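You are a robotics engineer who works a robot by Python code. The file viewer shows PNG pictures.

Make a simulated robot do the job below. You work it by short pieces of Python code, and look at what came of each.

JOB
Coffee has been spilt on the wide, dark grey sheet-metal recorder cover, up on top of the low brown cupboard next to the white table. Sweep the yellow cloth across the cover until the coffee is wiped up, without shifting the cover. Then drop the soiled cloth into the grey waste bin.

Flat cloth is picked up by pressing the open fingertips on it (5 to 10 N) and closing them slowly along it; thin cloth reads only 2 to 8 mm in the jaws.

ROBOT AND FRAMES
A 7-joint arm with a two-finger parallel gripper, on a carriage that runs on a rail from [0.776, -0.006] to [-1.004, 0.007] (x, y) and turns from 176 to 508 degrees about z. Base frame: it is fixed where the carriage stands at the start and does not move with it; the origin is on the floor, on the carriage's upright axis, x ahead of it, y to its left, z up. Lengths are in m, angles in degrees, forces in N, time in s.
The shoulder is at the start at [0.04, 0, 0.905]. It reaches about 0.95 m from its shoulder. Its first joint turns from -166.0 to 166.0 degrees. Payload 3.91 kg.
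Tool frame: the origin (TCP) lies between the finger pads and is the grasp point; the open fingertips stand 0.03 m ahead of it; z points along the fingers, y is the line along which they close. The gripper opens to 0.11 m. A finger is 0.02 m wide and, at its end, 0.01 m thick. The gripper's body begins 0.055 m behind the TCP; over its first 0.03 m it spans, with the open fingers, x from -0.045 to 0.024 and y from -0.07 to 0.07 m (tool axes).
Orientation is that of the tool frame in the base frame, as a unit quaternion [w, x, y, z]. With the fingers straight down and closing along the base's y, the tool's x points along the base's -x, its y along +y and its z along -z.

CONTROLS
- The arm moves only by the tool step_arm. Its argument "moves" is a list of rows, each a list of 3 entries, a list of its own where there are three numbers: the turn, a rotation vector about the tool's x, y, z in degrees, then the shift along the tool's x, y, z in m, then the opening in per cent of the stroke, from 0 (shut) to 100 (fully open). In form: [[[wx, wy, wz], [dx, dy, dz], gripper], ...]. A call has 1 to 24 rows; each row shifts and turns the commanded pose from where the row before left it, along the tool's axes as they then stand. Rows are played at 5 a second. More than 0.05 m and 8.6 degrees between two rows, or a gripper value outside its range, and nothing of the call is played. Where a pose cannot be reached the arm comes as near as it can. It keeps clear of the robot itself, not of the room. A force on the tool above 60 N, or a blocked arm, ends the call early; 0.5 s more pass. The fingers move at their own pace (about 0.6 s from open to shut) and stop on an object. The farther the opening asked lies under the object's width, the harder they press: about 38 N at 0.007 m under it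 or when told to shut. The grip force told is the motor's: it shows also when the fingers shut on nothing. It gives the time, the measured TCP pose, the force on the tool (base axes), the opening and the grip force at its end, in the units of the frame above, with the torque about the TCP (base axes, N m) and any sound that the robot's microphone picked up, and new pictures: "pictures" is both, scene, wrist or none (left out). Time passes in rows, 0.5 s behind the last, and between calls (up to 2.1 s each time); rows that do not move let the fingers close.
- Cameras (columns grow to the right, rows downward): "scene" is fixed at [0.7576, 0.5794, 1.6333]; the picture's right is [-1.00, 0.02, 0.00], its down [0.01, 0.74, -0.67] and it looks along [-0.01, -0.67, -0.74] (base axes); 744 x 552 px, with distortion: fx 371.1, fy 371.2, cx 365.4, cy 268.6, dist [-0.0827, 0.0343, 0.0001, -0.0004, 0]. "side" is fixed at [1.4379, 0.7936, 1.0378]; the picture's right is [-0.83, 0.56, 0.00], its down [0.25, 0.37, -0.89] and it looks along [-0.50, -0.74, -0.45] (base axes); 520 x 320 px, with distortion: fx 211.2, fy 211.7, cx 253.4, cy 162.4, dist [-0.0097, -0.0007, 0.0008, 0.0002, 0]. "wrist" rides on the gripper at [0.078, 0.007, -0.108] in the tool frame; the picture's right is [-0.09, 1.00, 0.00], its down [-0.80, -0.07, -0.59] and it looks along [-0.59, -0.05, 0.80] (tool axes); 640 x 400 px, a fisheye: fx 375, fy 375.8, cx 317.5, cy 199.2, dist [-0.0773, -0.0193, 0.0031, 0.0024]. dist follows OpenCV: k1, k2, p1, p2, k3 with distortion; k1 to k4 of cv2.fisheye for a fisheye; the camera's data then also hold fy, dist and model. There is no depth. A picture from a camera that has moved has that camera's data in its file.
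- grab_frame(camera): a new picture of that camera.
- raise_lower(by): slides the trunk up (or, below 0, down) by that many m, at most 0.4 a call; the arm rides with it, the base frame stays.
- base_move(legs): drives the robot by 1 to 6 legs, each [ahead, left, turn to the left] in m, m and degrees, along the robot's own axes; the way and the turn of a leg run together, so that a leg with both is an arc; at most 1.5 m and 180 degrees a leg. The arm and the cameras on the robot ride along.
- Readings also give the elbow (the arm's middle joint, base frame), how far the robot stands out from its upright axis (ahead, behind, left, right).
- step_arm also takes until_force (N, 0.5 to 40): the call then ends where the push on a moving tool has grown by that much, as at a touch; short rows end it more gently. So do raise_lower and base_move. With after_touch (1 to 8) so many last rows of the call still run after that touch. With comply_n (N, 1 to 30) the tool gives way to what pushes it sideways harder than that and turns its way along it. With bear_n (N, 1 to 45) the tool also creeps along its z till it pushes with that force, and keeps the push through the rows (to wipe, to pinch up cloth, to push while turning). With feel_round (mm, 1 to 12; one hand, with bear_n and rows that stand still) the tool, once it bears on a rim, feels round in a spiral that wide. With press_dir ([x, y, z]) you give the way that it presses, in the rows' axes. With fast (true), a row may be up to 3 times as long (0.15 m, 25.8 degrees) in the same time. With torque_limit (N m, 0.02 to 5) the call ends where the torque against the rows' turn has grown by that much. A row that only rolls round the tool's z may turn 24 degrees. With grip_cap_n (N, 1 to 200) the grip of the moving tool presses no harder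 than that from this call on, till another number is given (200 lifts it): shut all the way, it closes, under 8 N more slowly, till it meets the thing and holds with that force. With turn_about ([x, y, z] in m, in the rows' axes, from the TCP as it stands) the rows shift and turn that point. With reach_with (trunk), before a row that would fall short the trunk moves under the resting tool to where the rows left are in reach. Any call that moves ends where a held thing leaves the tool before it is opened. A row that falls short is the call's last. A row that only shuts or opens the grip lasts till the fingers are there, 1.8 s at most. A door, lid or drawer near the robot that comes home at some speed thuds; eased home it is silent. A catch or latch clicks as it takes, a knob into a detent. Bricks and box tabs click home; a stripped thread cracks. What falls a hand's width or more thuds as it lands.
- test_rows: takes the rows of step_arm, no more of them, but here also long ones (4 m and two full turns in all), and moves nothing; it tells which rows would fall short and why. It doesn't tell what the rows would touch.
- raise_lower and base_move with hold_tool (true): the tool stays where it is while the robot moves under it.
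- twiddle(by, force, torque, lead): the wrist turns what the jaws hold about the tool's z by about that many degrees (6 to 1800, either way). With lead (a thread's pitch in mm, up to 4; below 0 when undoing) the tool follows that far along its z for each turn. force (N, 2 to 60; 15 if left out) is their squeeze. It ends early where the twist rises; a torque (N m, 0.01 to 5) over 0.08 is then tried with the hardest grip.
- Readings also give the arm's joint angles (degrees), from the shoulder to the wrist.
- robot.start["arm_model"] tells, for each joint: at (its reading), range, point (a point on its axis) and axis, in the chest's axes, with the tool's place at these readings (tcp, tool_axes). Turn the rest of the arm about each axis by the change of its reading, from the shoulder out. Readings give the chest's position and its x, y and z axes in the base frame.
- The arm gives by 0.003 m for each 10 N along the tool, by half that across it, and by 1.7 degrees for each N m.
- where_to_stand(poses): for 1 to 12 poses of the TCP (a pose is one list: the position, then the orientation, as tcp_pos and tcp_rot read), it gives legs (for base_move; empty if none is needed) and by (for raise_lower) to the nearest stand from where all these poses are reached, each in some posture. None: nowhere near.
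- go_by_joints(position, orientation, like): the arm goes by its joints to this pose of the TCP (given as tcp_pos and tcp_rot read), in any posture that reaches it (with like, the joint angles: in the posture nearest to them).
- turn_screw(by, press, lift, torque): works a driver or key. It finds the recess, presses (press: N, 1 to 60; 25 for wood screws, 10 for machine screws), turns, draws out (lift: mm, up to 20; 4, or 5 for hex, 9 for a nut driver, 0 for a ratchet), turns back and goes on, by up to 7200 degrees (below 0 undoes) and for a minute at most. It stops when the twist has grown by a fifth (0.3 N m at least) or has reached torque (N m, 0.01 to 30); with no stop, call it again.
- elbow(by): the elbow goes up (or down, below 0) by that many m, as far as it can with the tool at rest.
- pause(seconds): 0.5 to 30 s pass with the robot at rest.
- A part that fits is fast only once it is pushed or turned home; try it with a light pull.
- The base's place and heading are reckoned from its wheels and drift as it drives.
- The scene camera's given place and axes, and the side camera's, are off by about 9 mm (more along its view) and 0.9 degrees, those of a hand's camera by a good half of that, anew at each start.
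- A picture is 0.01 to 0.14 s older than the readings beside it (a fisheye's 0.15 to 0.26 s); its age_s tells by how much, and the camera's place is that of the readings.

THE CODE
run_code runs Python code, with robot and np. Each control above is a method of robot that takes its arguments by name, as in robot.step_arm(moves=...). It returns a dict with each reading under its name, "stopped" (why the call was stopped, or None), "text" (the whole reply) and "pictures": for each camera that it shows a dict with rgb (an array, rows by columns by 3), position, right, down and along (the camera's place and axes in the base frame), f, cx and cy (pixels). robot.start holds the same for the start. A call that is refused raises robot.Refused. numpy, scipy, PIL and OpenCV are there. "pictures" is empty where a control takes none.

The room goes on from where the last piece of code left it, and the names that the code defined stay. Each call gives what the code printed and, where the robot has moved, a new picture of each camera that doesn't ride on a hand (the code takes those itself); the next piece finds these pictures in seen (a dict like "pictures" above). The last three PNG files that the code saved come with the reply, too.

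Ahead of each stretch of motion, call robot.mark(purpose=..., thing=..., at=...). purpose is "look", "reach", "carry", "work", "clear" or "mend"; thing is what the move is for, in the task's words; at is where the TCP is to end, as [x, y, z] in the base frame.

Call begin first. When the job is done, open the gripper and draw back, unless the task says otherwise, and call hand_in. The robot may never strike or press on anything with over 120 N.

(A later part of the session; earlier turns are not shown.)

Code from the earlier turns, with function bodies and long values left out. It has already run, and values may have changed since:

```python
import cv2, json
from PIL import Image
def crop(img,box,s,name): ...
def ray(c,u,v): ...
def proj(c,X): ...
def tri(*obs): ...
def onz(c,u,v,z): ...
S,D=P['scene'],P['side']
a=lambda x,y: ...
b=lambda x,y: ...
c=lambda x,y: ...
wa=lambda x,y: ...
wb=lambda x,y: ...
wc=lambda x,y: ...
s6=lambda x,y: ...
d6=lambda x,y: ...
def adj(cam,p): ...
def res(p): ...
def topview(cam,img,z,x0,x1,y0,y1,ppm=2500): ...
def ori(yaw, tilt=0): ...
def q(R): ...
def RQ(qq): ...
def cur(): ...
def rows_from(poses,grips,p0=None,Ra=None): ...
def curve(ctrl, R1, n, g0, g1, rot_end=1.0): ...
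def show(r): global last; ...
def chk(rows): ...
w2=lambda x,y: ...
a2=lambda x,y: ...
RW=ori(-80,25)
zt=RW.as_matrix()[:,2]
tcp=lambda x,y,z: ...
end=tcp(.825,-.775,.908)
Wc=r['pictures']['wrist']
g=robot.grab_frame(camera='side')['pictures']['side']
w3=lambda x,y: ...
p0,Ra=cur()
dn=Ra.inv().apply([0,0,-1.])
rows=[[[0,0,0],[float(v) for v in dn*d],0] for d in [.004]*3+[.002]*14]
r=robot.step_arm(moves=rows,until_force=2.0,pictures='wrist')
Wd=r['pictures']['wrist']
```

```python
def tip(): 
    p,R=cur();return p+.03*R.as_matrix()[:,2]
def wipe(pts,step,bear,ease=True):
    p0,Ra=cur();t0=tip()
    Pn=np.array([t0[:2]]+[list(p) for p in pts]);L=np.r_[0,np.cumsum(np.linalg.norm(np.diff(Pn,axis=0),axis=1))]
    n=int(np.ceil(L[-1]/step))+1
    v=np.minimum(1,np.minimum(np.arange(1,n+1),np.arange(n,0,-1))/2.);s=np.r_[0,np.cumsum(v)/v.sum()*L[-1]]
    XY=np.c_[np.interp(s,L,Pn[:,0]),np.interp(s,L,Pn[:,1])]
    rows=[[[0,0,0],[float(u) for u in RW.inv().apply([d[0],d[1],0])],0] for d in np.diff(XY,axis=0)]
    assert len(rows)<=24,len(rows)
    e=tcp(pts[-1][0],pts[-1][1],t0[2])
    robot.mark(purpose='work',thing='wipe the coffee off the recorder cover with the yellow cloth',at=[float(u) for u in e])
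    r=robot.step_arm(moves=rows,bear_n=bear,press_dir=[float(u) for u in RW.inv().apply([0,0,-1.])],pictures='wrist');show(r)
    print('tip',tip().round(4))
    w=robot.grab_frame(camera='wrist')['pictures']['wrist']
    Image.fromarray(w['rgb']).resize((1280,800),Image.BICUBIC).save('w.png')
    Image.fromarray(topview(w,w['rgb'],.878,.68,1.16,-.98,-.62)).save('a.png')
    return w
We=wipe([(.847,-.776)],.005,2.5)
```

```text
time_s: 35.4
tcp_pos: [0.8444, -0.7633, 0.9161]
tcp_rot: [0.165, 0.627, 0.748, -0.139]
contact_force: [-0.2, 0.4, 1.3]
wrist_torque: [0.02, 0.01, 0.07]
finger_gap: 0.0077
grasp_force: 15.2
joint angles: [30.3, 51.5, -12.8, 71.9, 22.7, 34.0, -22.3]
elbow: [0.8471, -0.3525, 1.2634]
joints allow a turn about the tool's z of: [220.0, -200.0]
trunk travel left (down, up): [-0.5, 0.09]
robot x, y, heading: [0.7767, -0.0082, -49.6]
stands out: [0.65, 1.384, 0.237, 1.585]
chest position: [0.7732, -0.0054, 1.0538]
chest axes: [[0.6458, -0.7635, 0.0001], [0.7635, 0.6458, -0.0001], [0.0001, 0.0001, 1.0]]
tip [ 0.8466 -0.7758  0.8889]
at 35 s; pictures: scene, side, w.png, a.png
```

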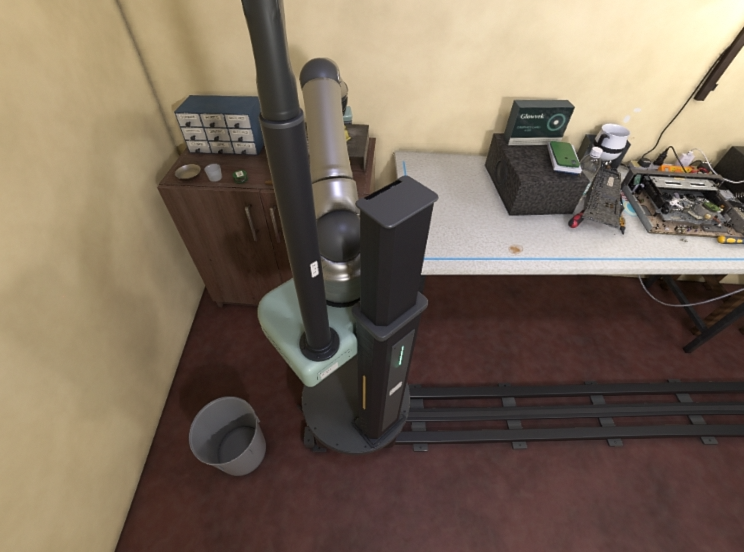

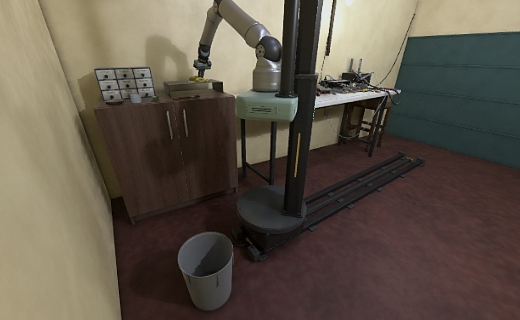

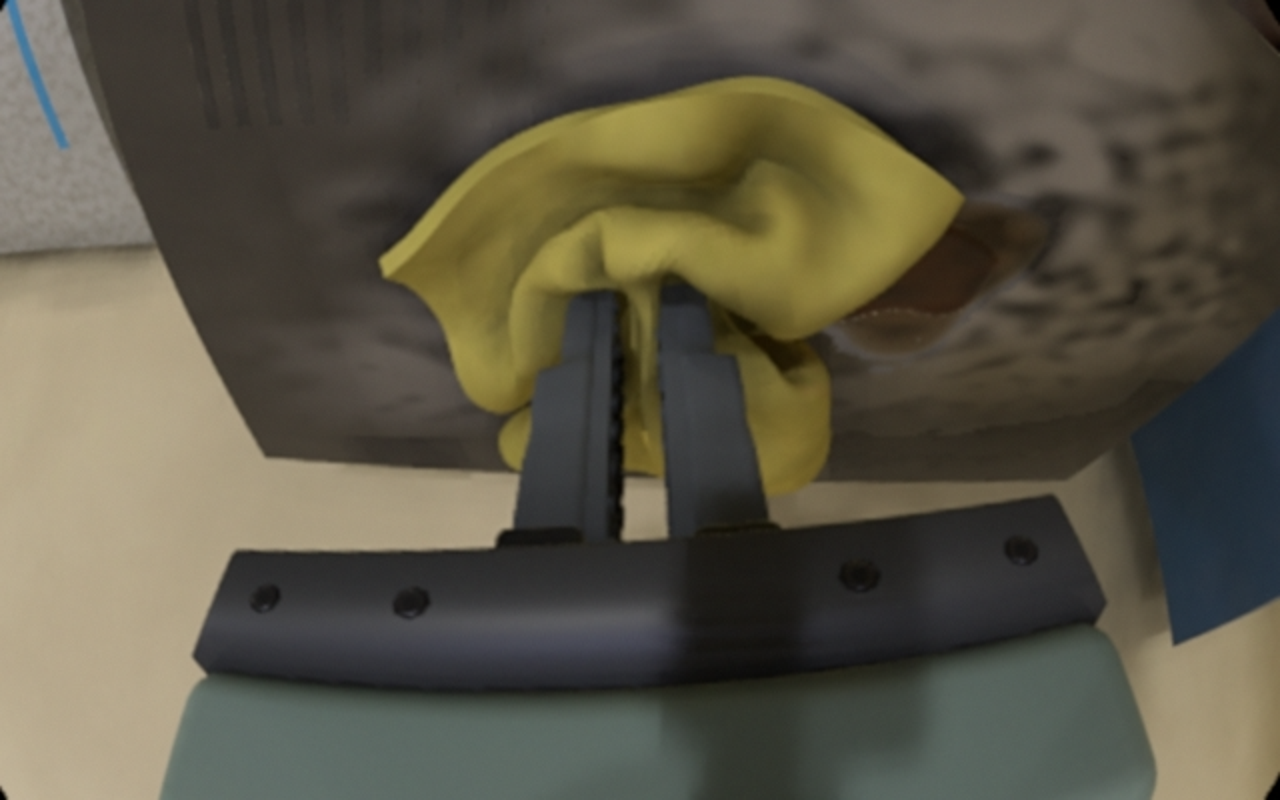

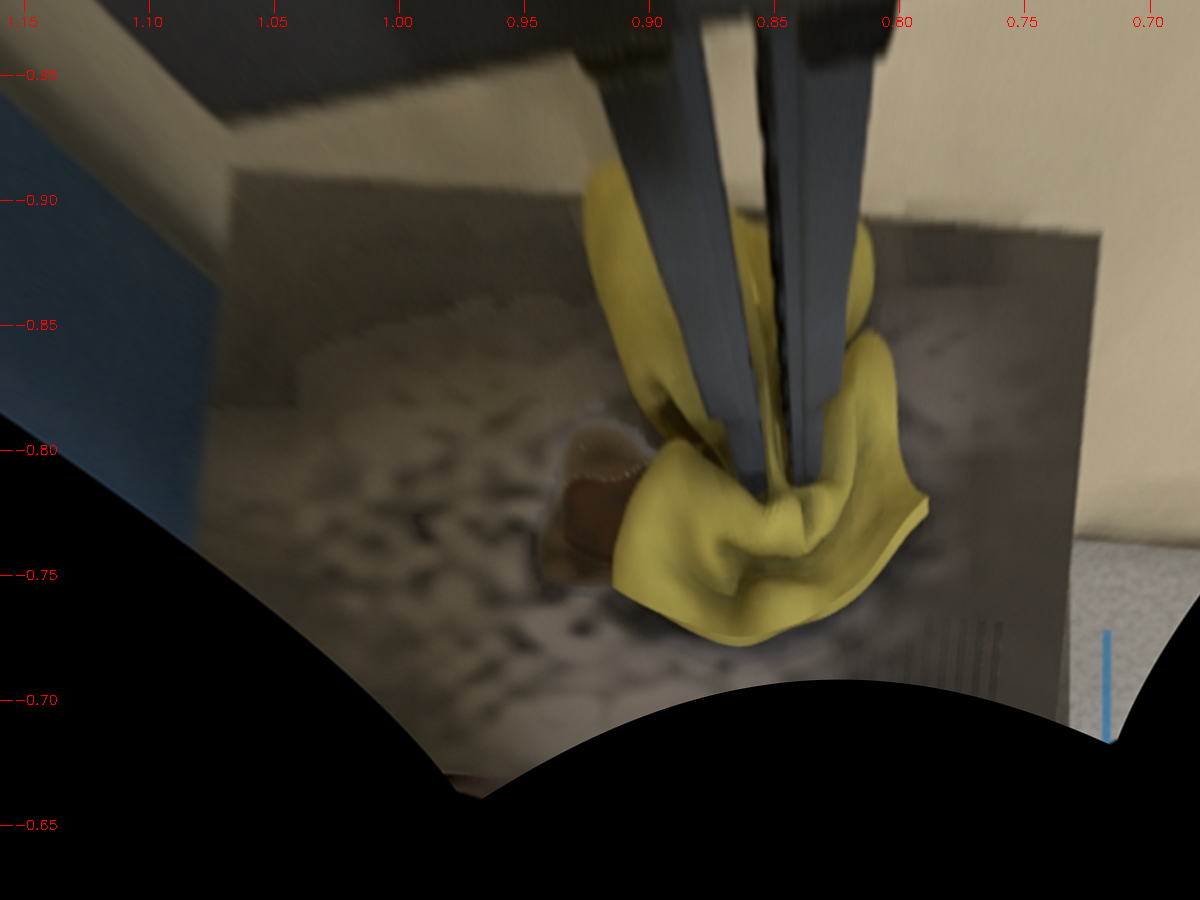

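```python
def avg(cam,n=5): return np.mean([robot.grab_frame(camera=cam)['pictures'][cam]['rgb'].astype(float) for _ in range(n)],0)
def shift(A,B,box):
    x0,y0,x1,y1=box
    A=cv2.cvtColor(A.astype(np.float32),cv2.COLOR_RGB2GRAY);B=cv2.cvtColor(B.astype(np.float32),cv2.COLOR_RGB2GRAY)
    T=A[y0:y1,x0:x1];best=None
    for dx in np.arange(-3,3.01,.1):
        for dy in np.arange(-3,3.01,.1):
            I=cv2.getRectSubPix(B,(x1-x0,y1-y0),((x0+x1-1)/2+dx,(y0+y1-1)/2+dy))
            s=np.corrcoef(T.ravel(),I.ravel())[0,1]
            if best is None or s>best[0]:best=(round(s,4),round(dx,1),round(dy,1))
    return best
sc=seen['scene']['rgb'];sd=seen['side']['rgb']
print('scene BR corner',shift(S['rgb'],sc,(358,119,374,135)),'ref',shift(S['rgb'],sc,(180,95,250,150)))
print('side FL',shift(D['rgb'],sd,(160,78,176,99)),'side FR',shift(D['rgb'],sd,(214,78,228,94)),'ref',shift(D['rgb'],sd,(95,66,155,100)))
im=np.hstack([S['rgb'][110:180,335:390],sc[110:180,335:390]]);crop(im,(0,0,110,70),10,'a.png')
im=np.vstack([D['rgb'][65:105,150:240],sd[65:105,150:240]]);crop(im,(0,0,90,80),10,'b.png')
```

```text
scene BR corner (np.float64(0.9919), np.float64(-0.1), np.float64(0.0)) ref (np.float64(0.9496), np.float64(0.0), np.float64(0.0))
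side FL (np.float64(0.9727), np.float64(0.2), np.float64(-0.1)) side FR (np.float64(0.9976), np.float64(0.0), np.float64(0.0)) ref (np.float64(0.9307), np.float64(0.0), np.float64(0.0))
at 35 s; pictures: a.png, b.png
```

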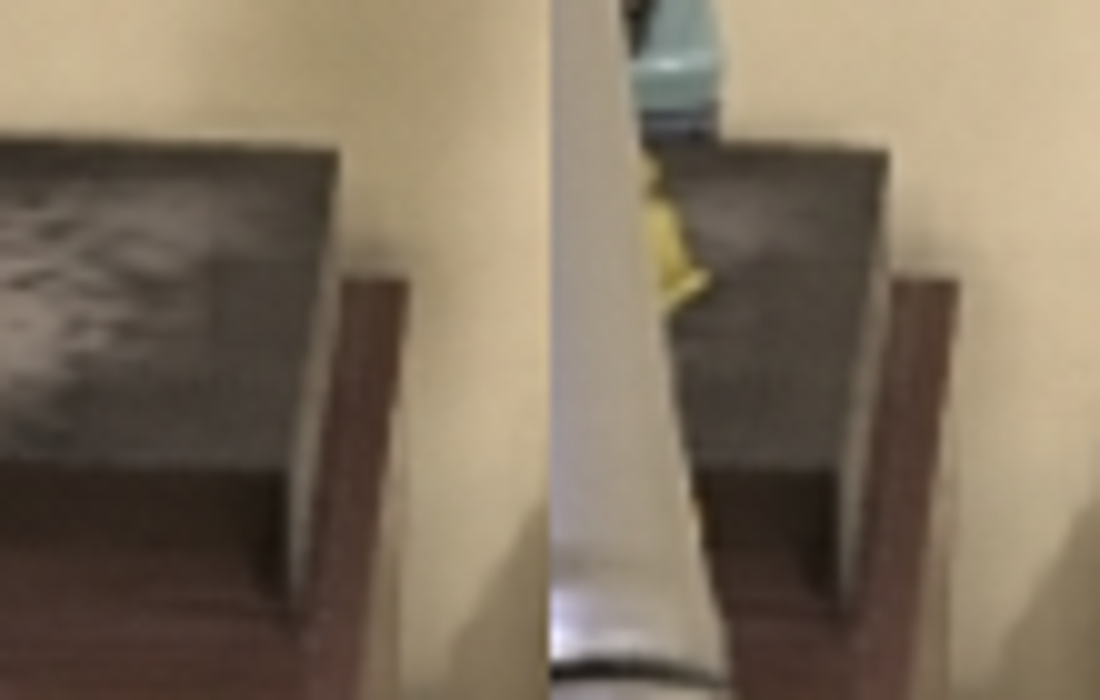

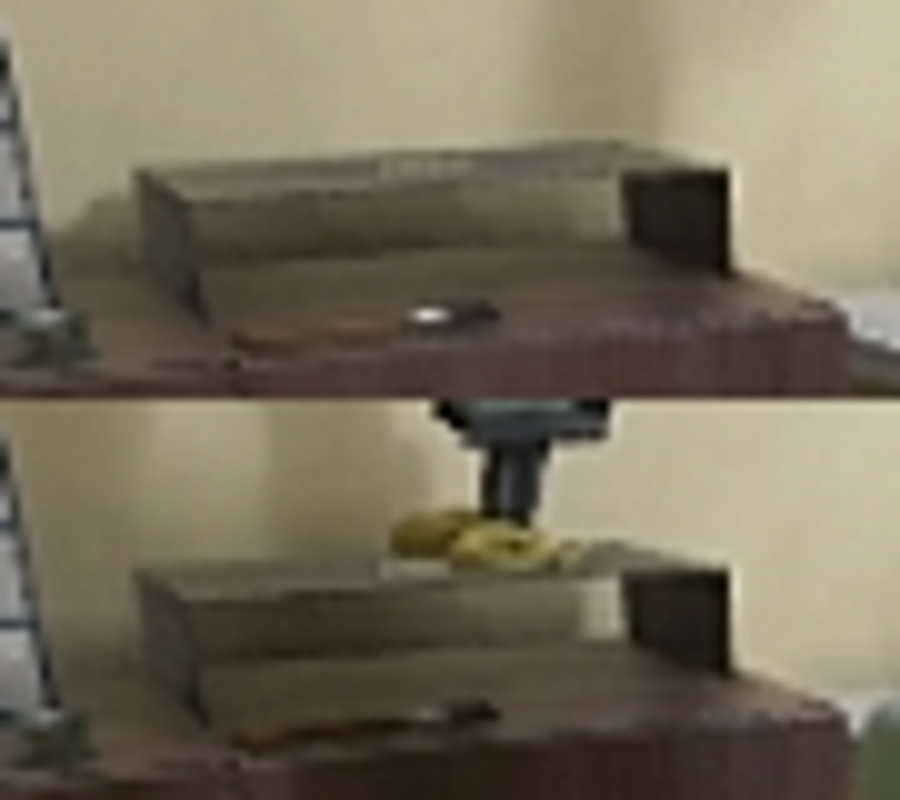

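```python
Wf=wipe([(1.005,-.782)],.011,2.5)
sc=robot.grab_frame(camera='scene')['pictures']['scene']['rgb']
print('scene BR corner',shift(S['rgb'],sc,(358,119,374,135)))
```

```text
time_s: 38.9
tcp_pos: [1.0005, -0.7683, 0.9153]
tcp_rot: [0.165, 0.627, 0.748, -0.139]
contact_force: [-0.8, 0.0, 2.7]
wrist_torque: [-0.02, 0.04, 0.05]
finger_gap: 0.0077
grasp_force: 14.9
joint angles: [14.9, 57.5, -18.8, 61.5, 19.6, 38.6, -4.4]
elbow: [0.9358, -0.3487, 1.2299]
joints allow a turn about the tool's z of: [190.0, -200.0]
trunk travel left (down, up): [-0.5, 0.09]
robot x, y, heading: [0.7767, -0.0082, -49.6]
stands out: [0.756, 1.384, 0.237, 1.585]
chest position: [0.7732, -0.0053, 1.0538]
chest axes: [[0.6458, -0.7635, 0.0002], [0.7635, 0.6458, -0.0001], [0.0, 0.0002, 1.0]]
tip [ 1.0027 -0.7808  0.8881]
scene BR corner (np.float64(0.9917), np.float64(-0.1), np.float64(0.0))
at 39 s; pictures: scene, side, w.png, a.png
```

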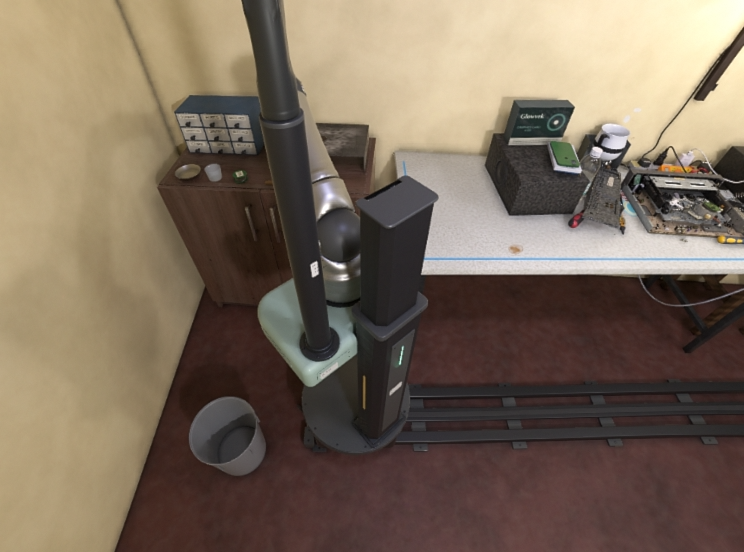

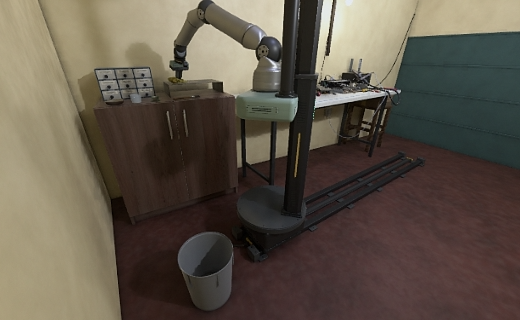

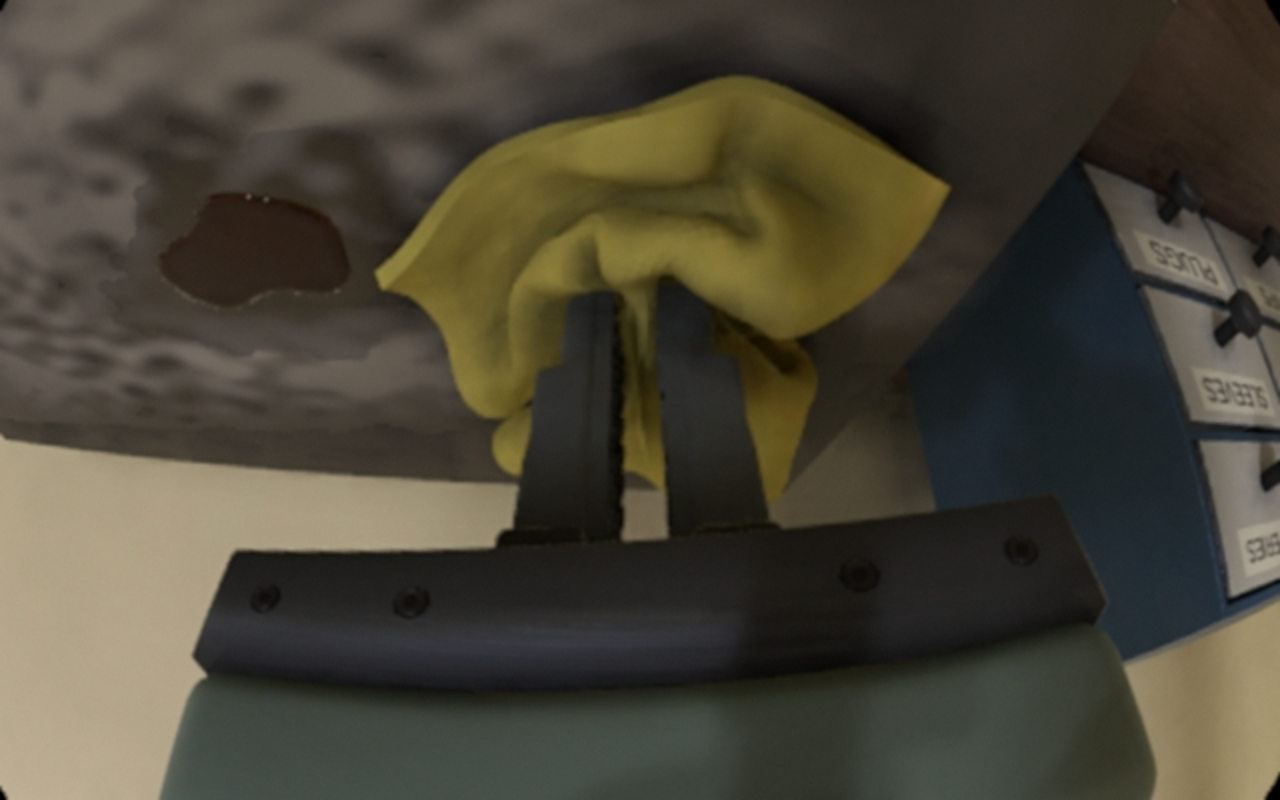

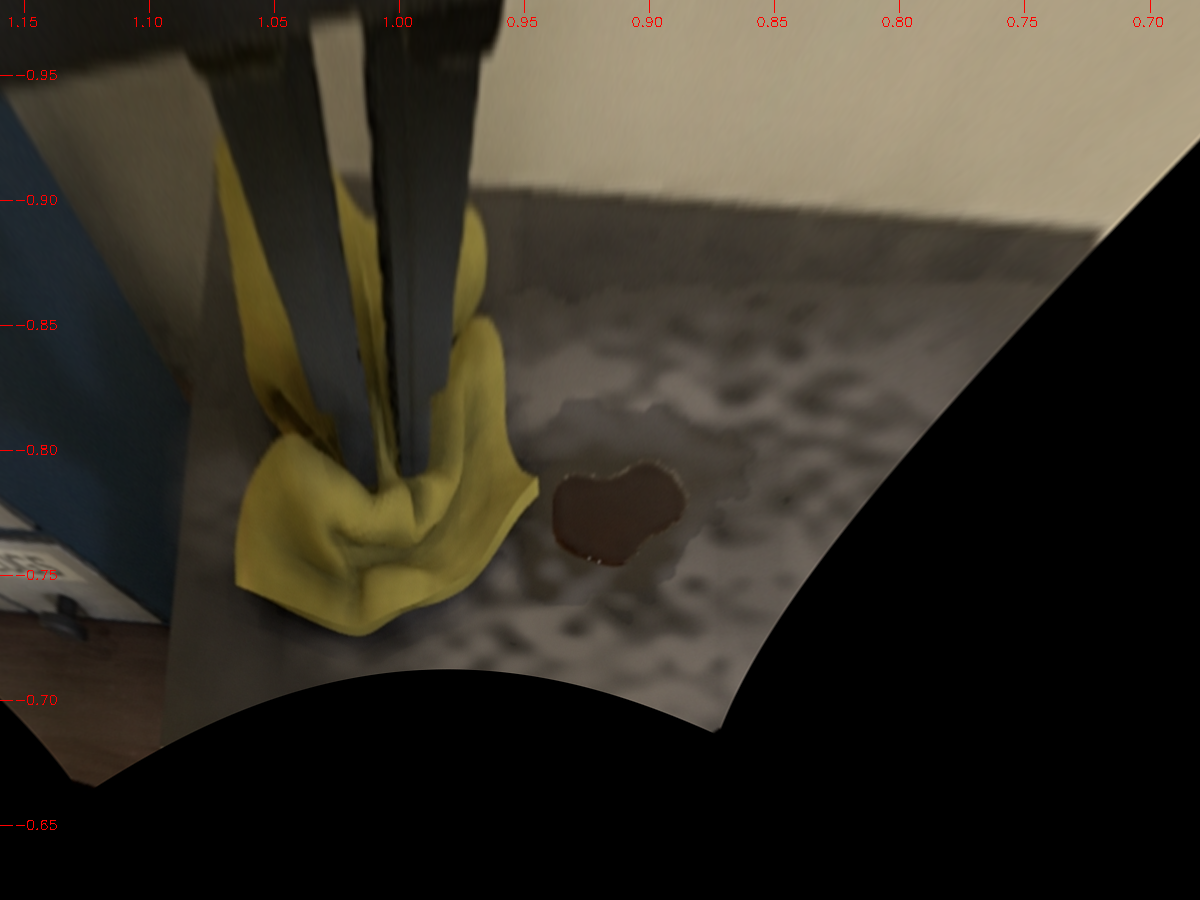

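```python
def covercheck():
    sc=robot.grab_frame(camera='scene')['pictures']['scene']['rgb'];sd=robot.grab_frame(camera='side')['pictures']['side']['rgb']
    print('cover shift px: scene',shift(S['rgb'],sc,(358,119,374,135)),'side',shift(D['rgb'],sd,(214,78,228,94)))
Wg=wipe([(.825,-.775)],.009,3.5);covercheck()
```

```text
time_s: 43.5
tcp_pos: [0.824, -0.7616, 0.9142]
tcp_rot: [0.166, 0.627, 0.748, -0.139]
contact_force: [1.1, -0.7, 3.0]
wrist_torque: [-0.02, 0.01, 0.09]
finger_gap: 0.0077
grasp_force: 15.0
joint angles: [33.1, 51.3, -10.9, 72.4, 21.8, 33.5, -23.8]
elbow: [0.8364, -0.3529, 1.263]
joints allow a turn about the tool's z of: [220.0, -190.0]
trunk travel left (down, up): [-0.5, 0.09]
robot x, y, heading: [0.7767, -0.0082, -49.6]
stands out: [0.637, 1.384, 0.237, 1.585]
chest position: [0.7732, -0.0053, 1.0538]
chest axes: [[0.6458, -0.7635, 0.0001], [0.7635, 0.6458, -0.0001], [0.0, 0.0002, 1.0]]
tip [ 0.8262 -0.7741  0.887 ]
cover shift px: scene (np.float64(0.9921), np.float64(0.0), np.float64(0.0)) side (np.float64(0.9975), np.float64(0.0), np.float64(0.0))
at 44 s; pictures: scene, side, w.png, a.png
```

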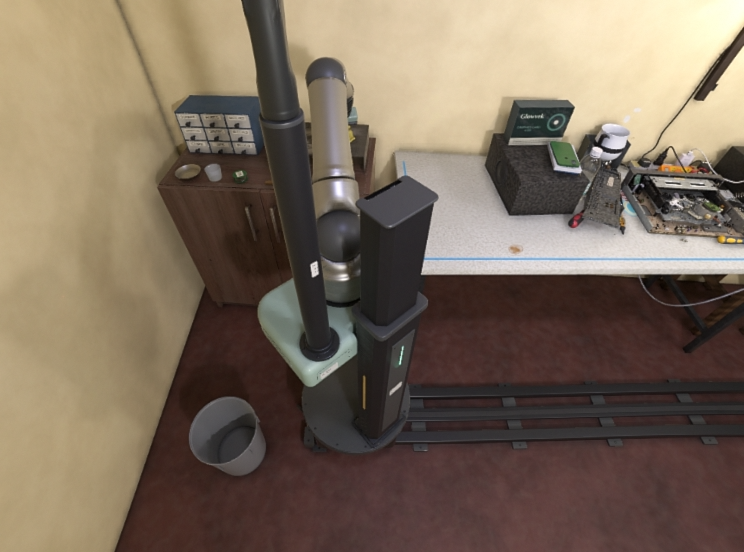

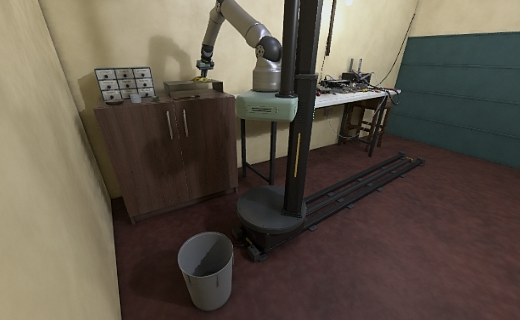

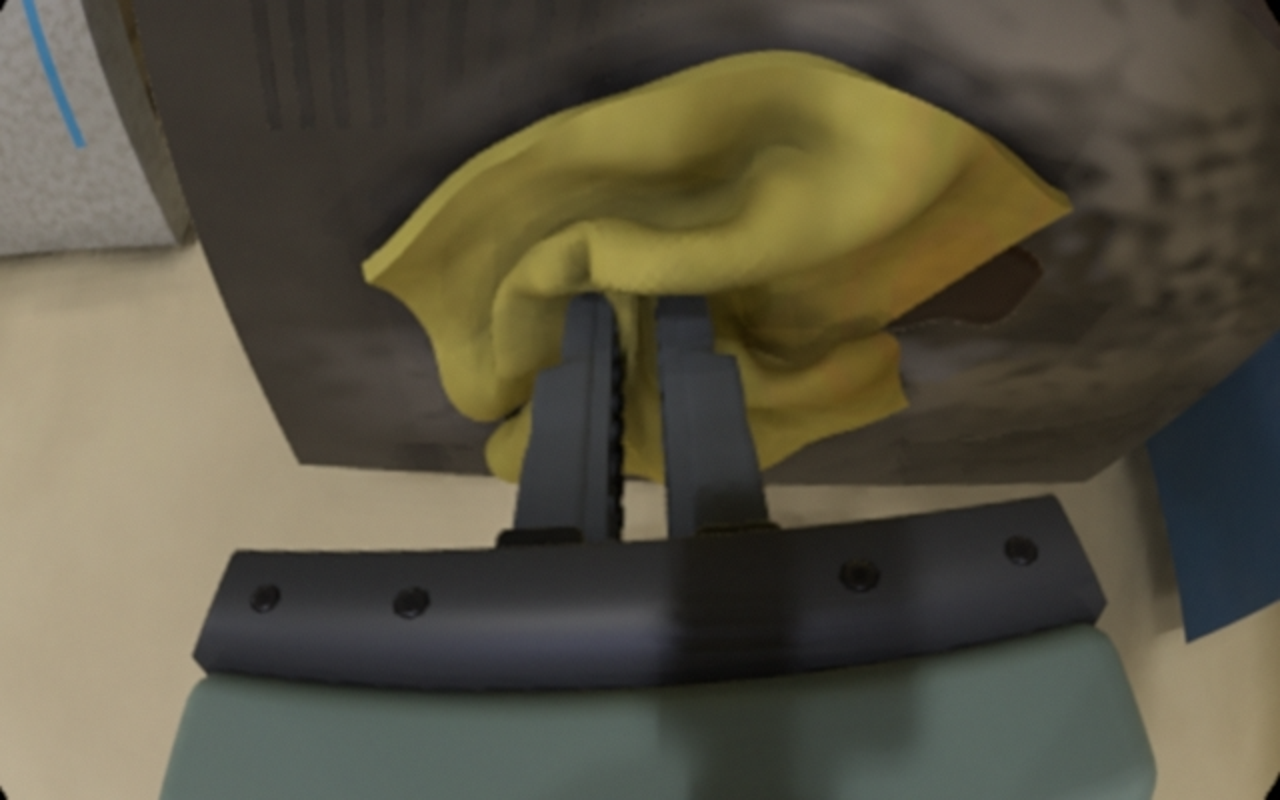

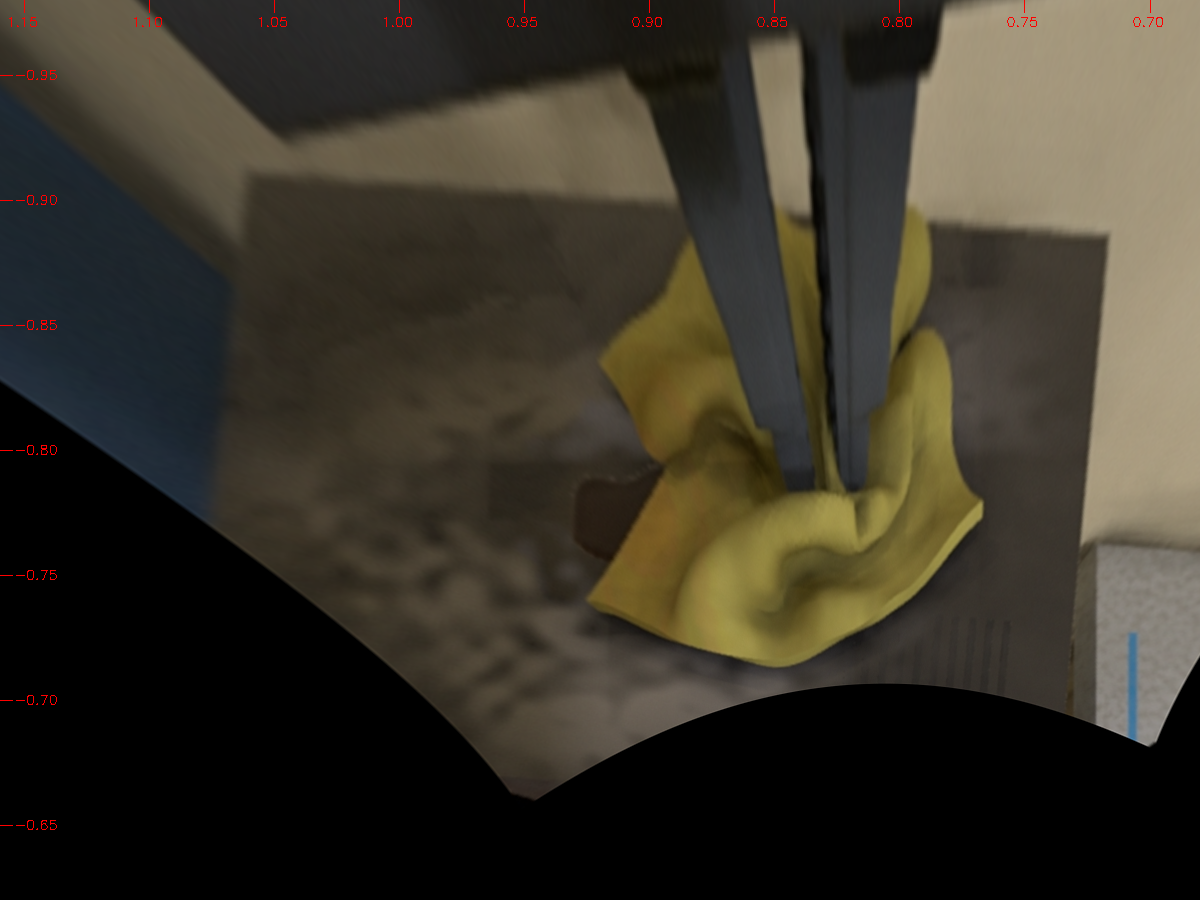

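```python
Wh=wipe([(1.005,-.775)],.009,5);covercheck()
```

```text
time_s: 48.1
tcp_pos: [1.0029, -0.7615, 0.9142]
tcp_rot: [0.166, 0.627, 0.748, -0.141]
contact_force: [-0.4, 1.0, 4.8]
wrist_torque: [0.02, 0.1, 0.04]
finger_gap: 0.0077
grasp_force: 15.7
joint angles: [14.8, 56.6, -18.0, 63.4, 18.6, 37.3, -3.9]
elbow: [0.9337, -0.3463, 1.2323]
joints allow a turn about the tool's z of: [200.0, -200.0]
trunk travel left (down, up): [-0.5, 0.09]
robot x, y, heading: [0.7767, -0.0082, -49.6]
stands out: [0.752, 1.384, 0.237, 1.585]
chest position: [0.7732, -0.0053, 1.0538]
chest axes: [[0.6458, -0.7635, 0.0002], [0.7635, 0.6458, -0.0002], [0.0, 0.0003, 1.0]]
tip [ 1.005  -0.7741  0.887 ]
cover shift px: scene (np.float64(0.9915), np.float64(-0.1), np.float64(0.0)) side (np.float64(0.9978), np.float64(0.0), np.float64(0.1))
at 48 s; pictures: scene, side, w.png, a.png
```

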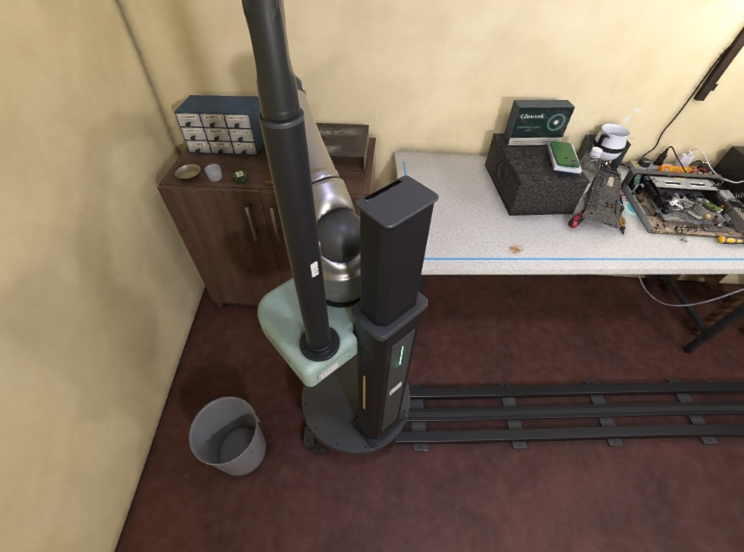

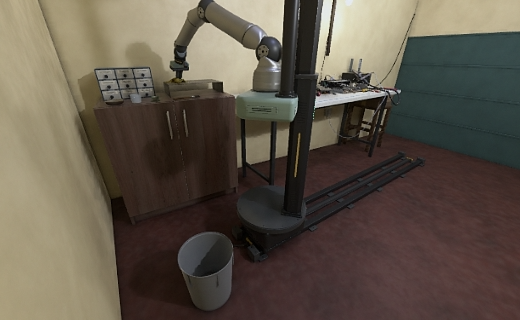

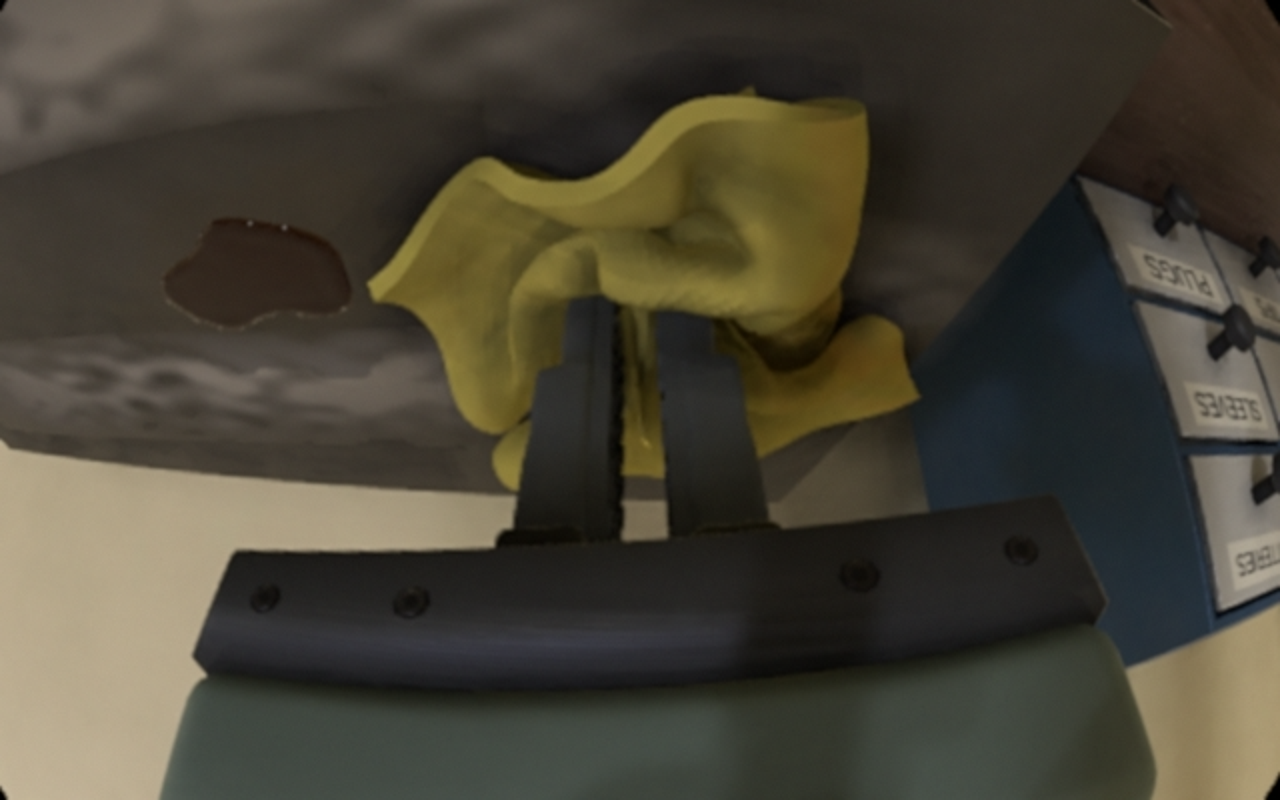

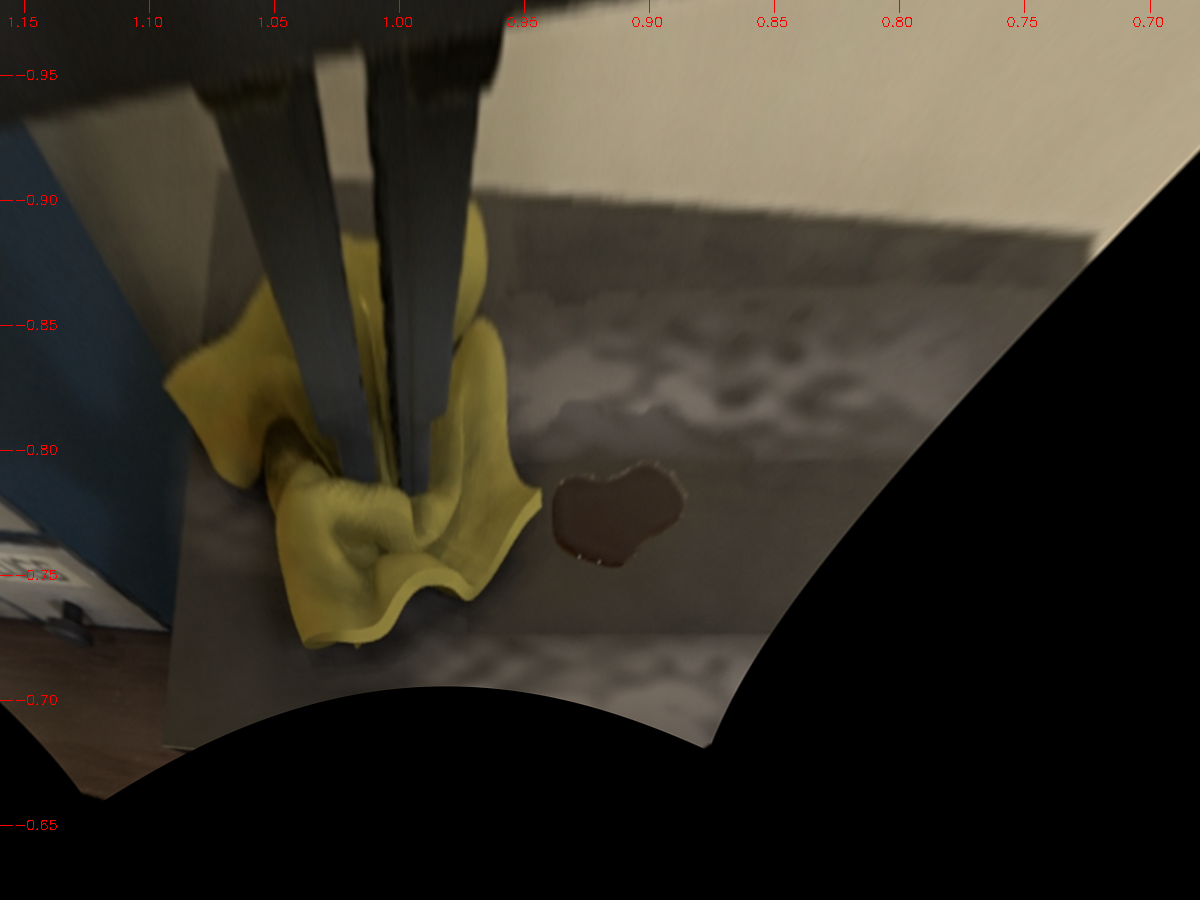

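```python
def tv(w,z=.873): 
    im=topview(w,w['rgb'],z,.85,.98,-.84,-.73,ppm=4500);return np.clip(im.astype(float)*2.0,0,255).astype(np.uint8)
Image.fromarray(np.vstack([np.hstack([tv(Wd),tv(Wf)]),np.hstack([tv(Wg),tv(Wh)])])).save('a.png')
g=lambda w:np.clip(w['rgb'][80:190,60:200].astype(float)*2.2,0,255).astype(np.uint8)
crop(np.hstack([g(Wf),g(Wh)]),(0,0,280,110),5,'b.png')
```

```text
at 48 s; pictures: a.png, b.png
```

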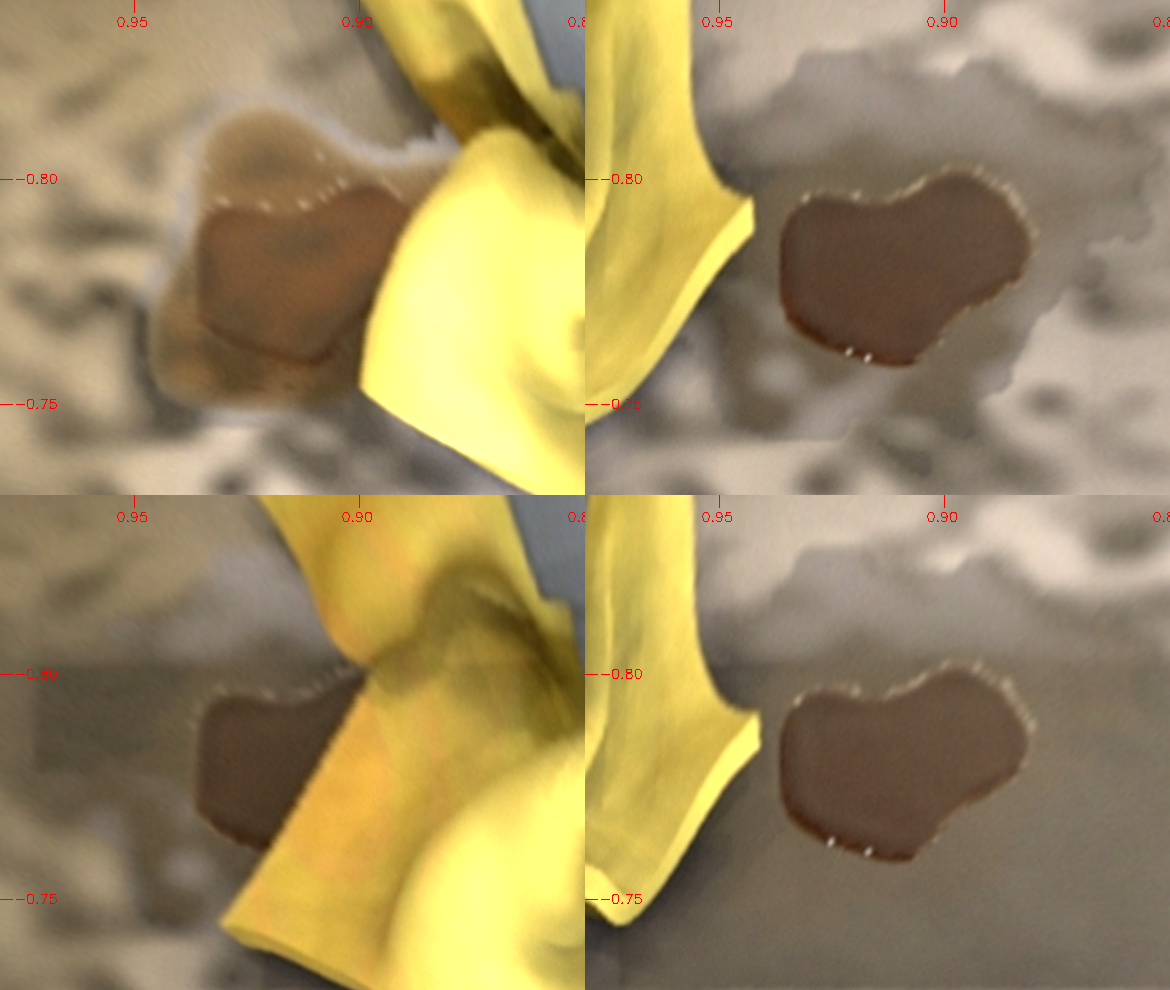

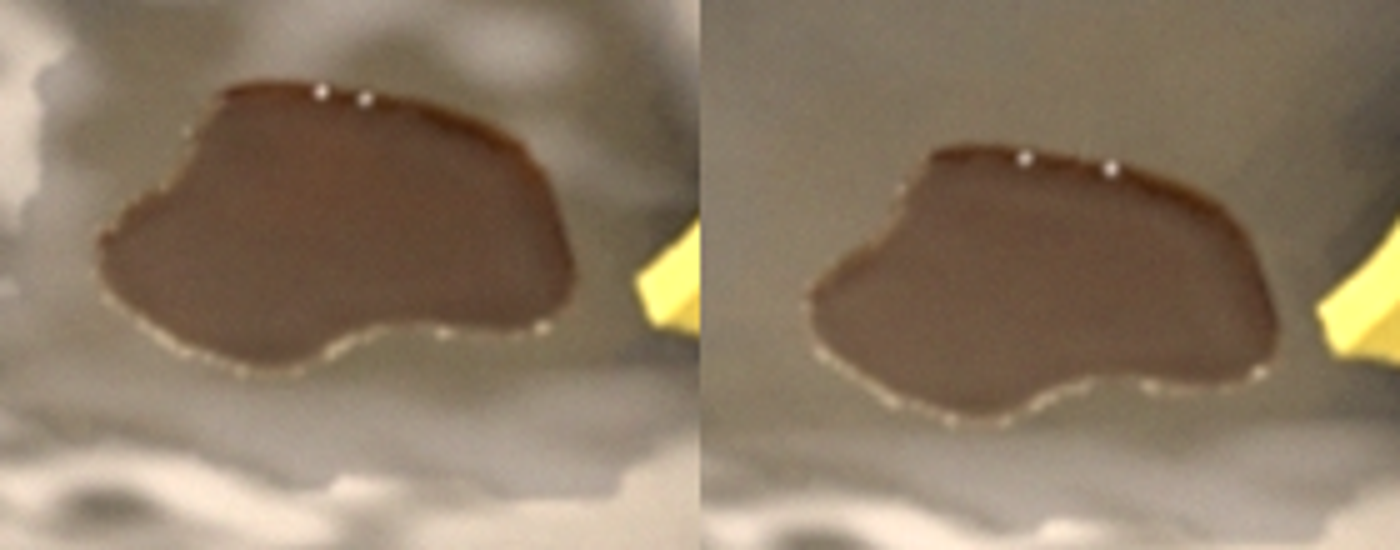

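```python
def col(w,x,y,z=.873,r=3):
    u,v=proj(w,[x,y,z])[0];u=int(round(u));v=int(round(v))
    return w['rgb'][v-r:v+r+1,u-r:u+r+1].reshape(-1,3).mean(0).round(1)
for n,w in(('f',Wf),('h',Wh)):
    print(n,'puddle',col(w,.915,-.78),col(w,.895,-.788),col(w,.927,-.782),'cover',col(w,.9,-.89,r=2),'wall',w['rgb'][270:290,20:50].reshape(-1,3).mean(0).round(1))
crop(seen['scene']['rgb'],(300,110,380,170),12,'a.png')
```

```text
f puddle [45.5 33.8 24.8] [48.8 37.8 28.9] [44.3 32.6 23.7] cover [60.4 54.7 46.4] wall [175.8 162.1 133.9]
h puddle [48.3 36.3 27.5] [52.  41.1 31.5] [47.  35.9 26.4] cover [62.7 56.4 47.8] wall [180.1 166.1 137.2]
at 48 s; pictures: a.png
```

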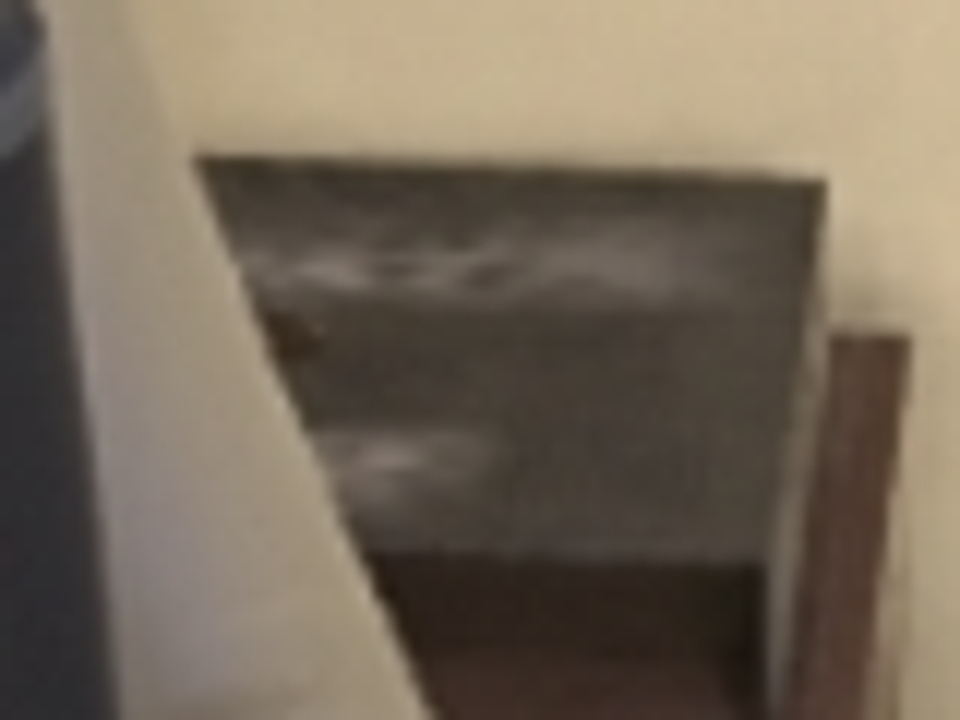

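```python
Wi=wipe([(.915,-.785)],.005,7);covercheck()
```

```text
time_s: 52.5
tcp_pos: [0.9132, -0.7737, 0.9128]
tcp_rot: [0.167, 0.626, 0.748, -0.141]
contact_force: [1.9, -0.7, 6.4]
wrist_torque: [-0.03, -0.03, 0.07]
finger_gap: 0.0077
grasp_force: 15.2
joint angles: [24.3, 54.7, -14.0, 66.5, 19.6, 35.4, -13.4]
elbow: [0.8816, -0.3565, 1.2461]
joints allow a turn about the tool's z of: [210.0, -200.0]
trunk travel left (down, up): [-0.5, 0.09]
robot x, y, heading: [0.7767, -0.0082, -49.6]
stands out: [0.703, 1.384, 0.237, 1.585]
chest position: [0.7732, -0.0051, 1.0538]
chest axes: [[0.6458, -0.7635, 0.0004], [0.7635, 0.6458, -0.0003], [0.0, 0.0005, 1.0]]
tip [ 0.9154 -0.7863  0.8857]
cover shift px: scene (np.float64(0.9915), np.float64(-0.1), np.float64(0.0)) side (np.float64(0.9977), np.float64(0.0), np.float64(0.1))
at 53 s; pictures: scene, side, w.png, a.png
```

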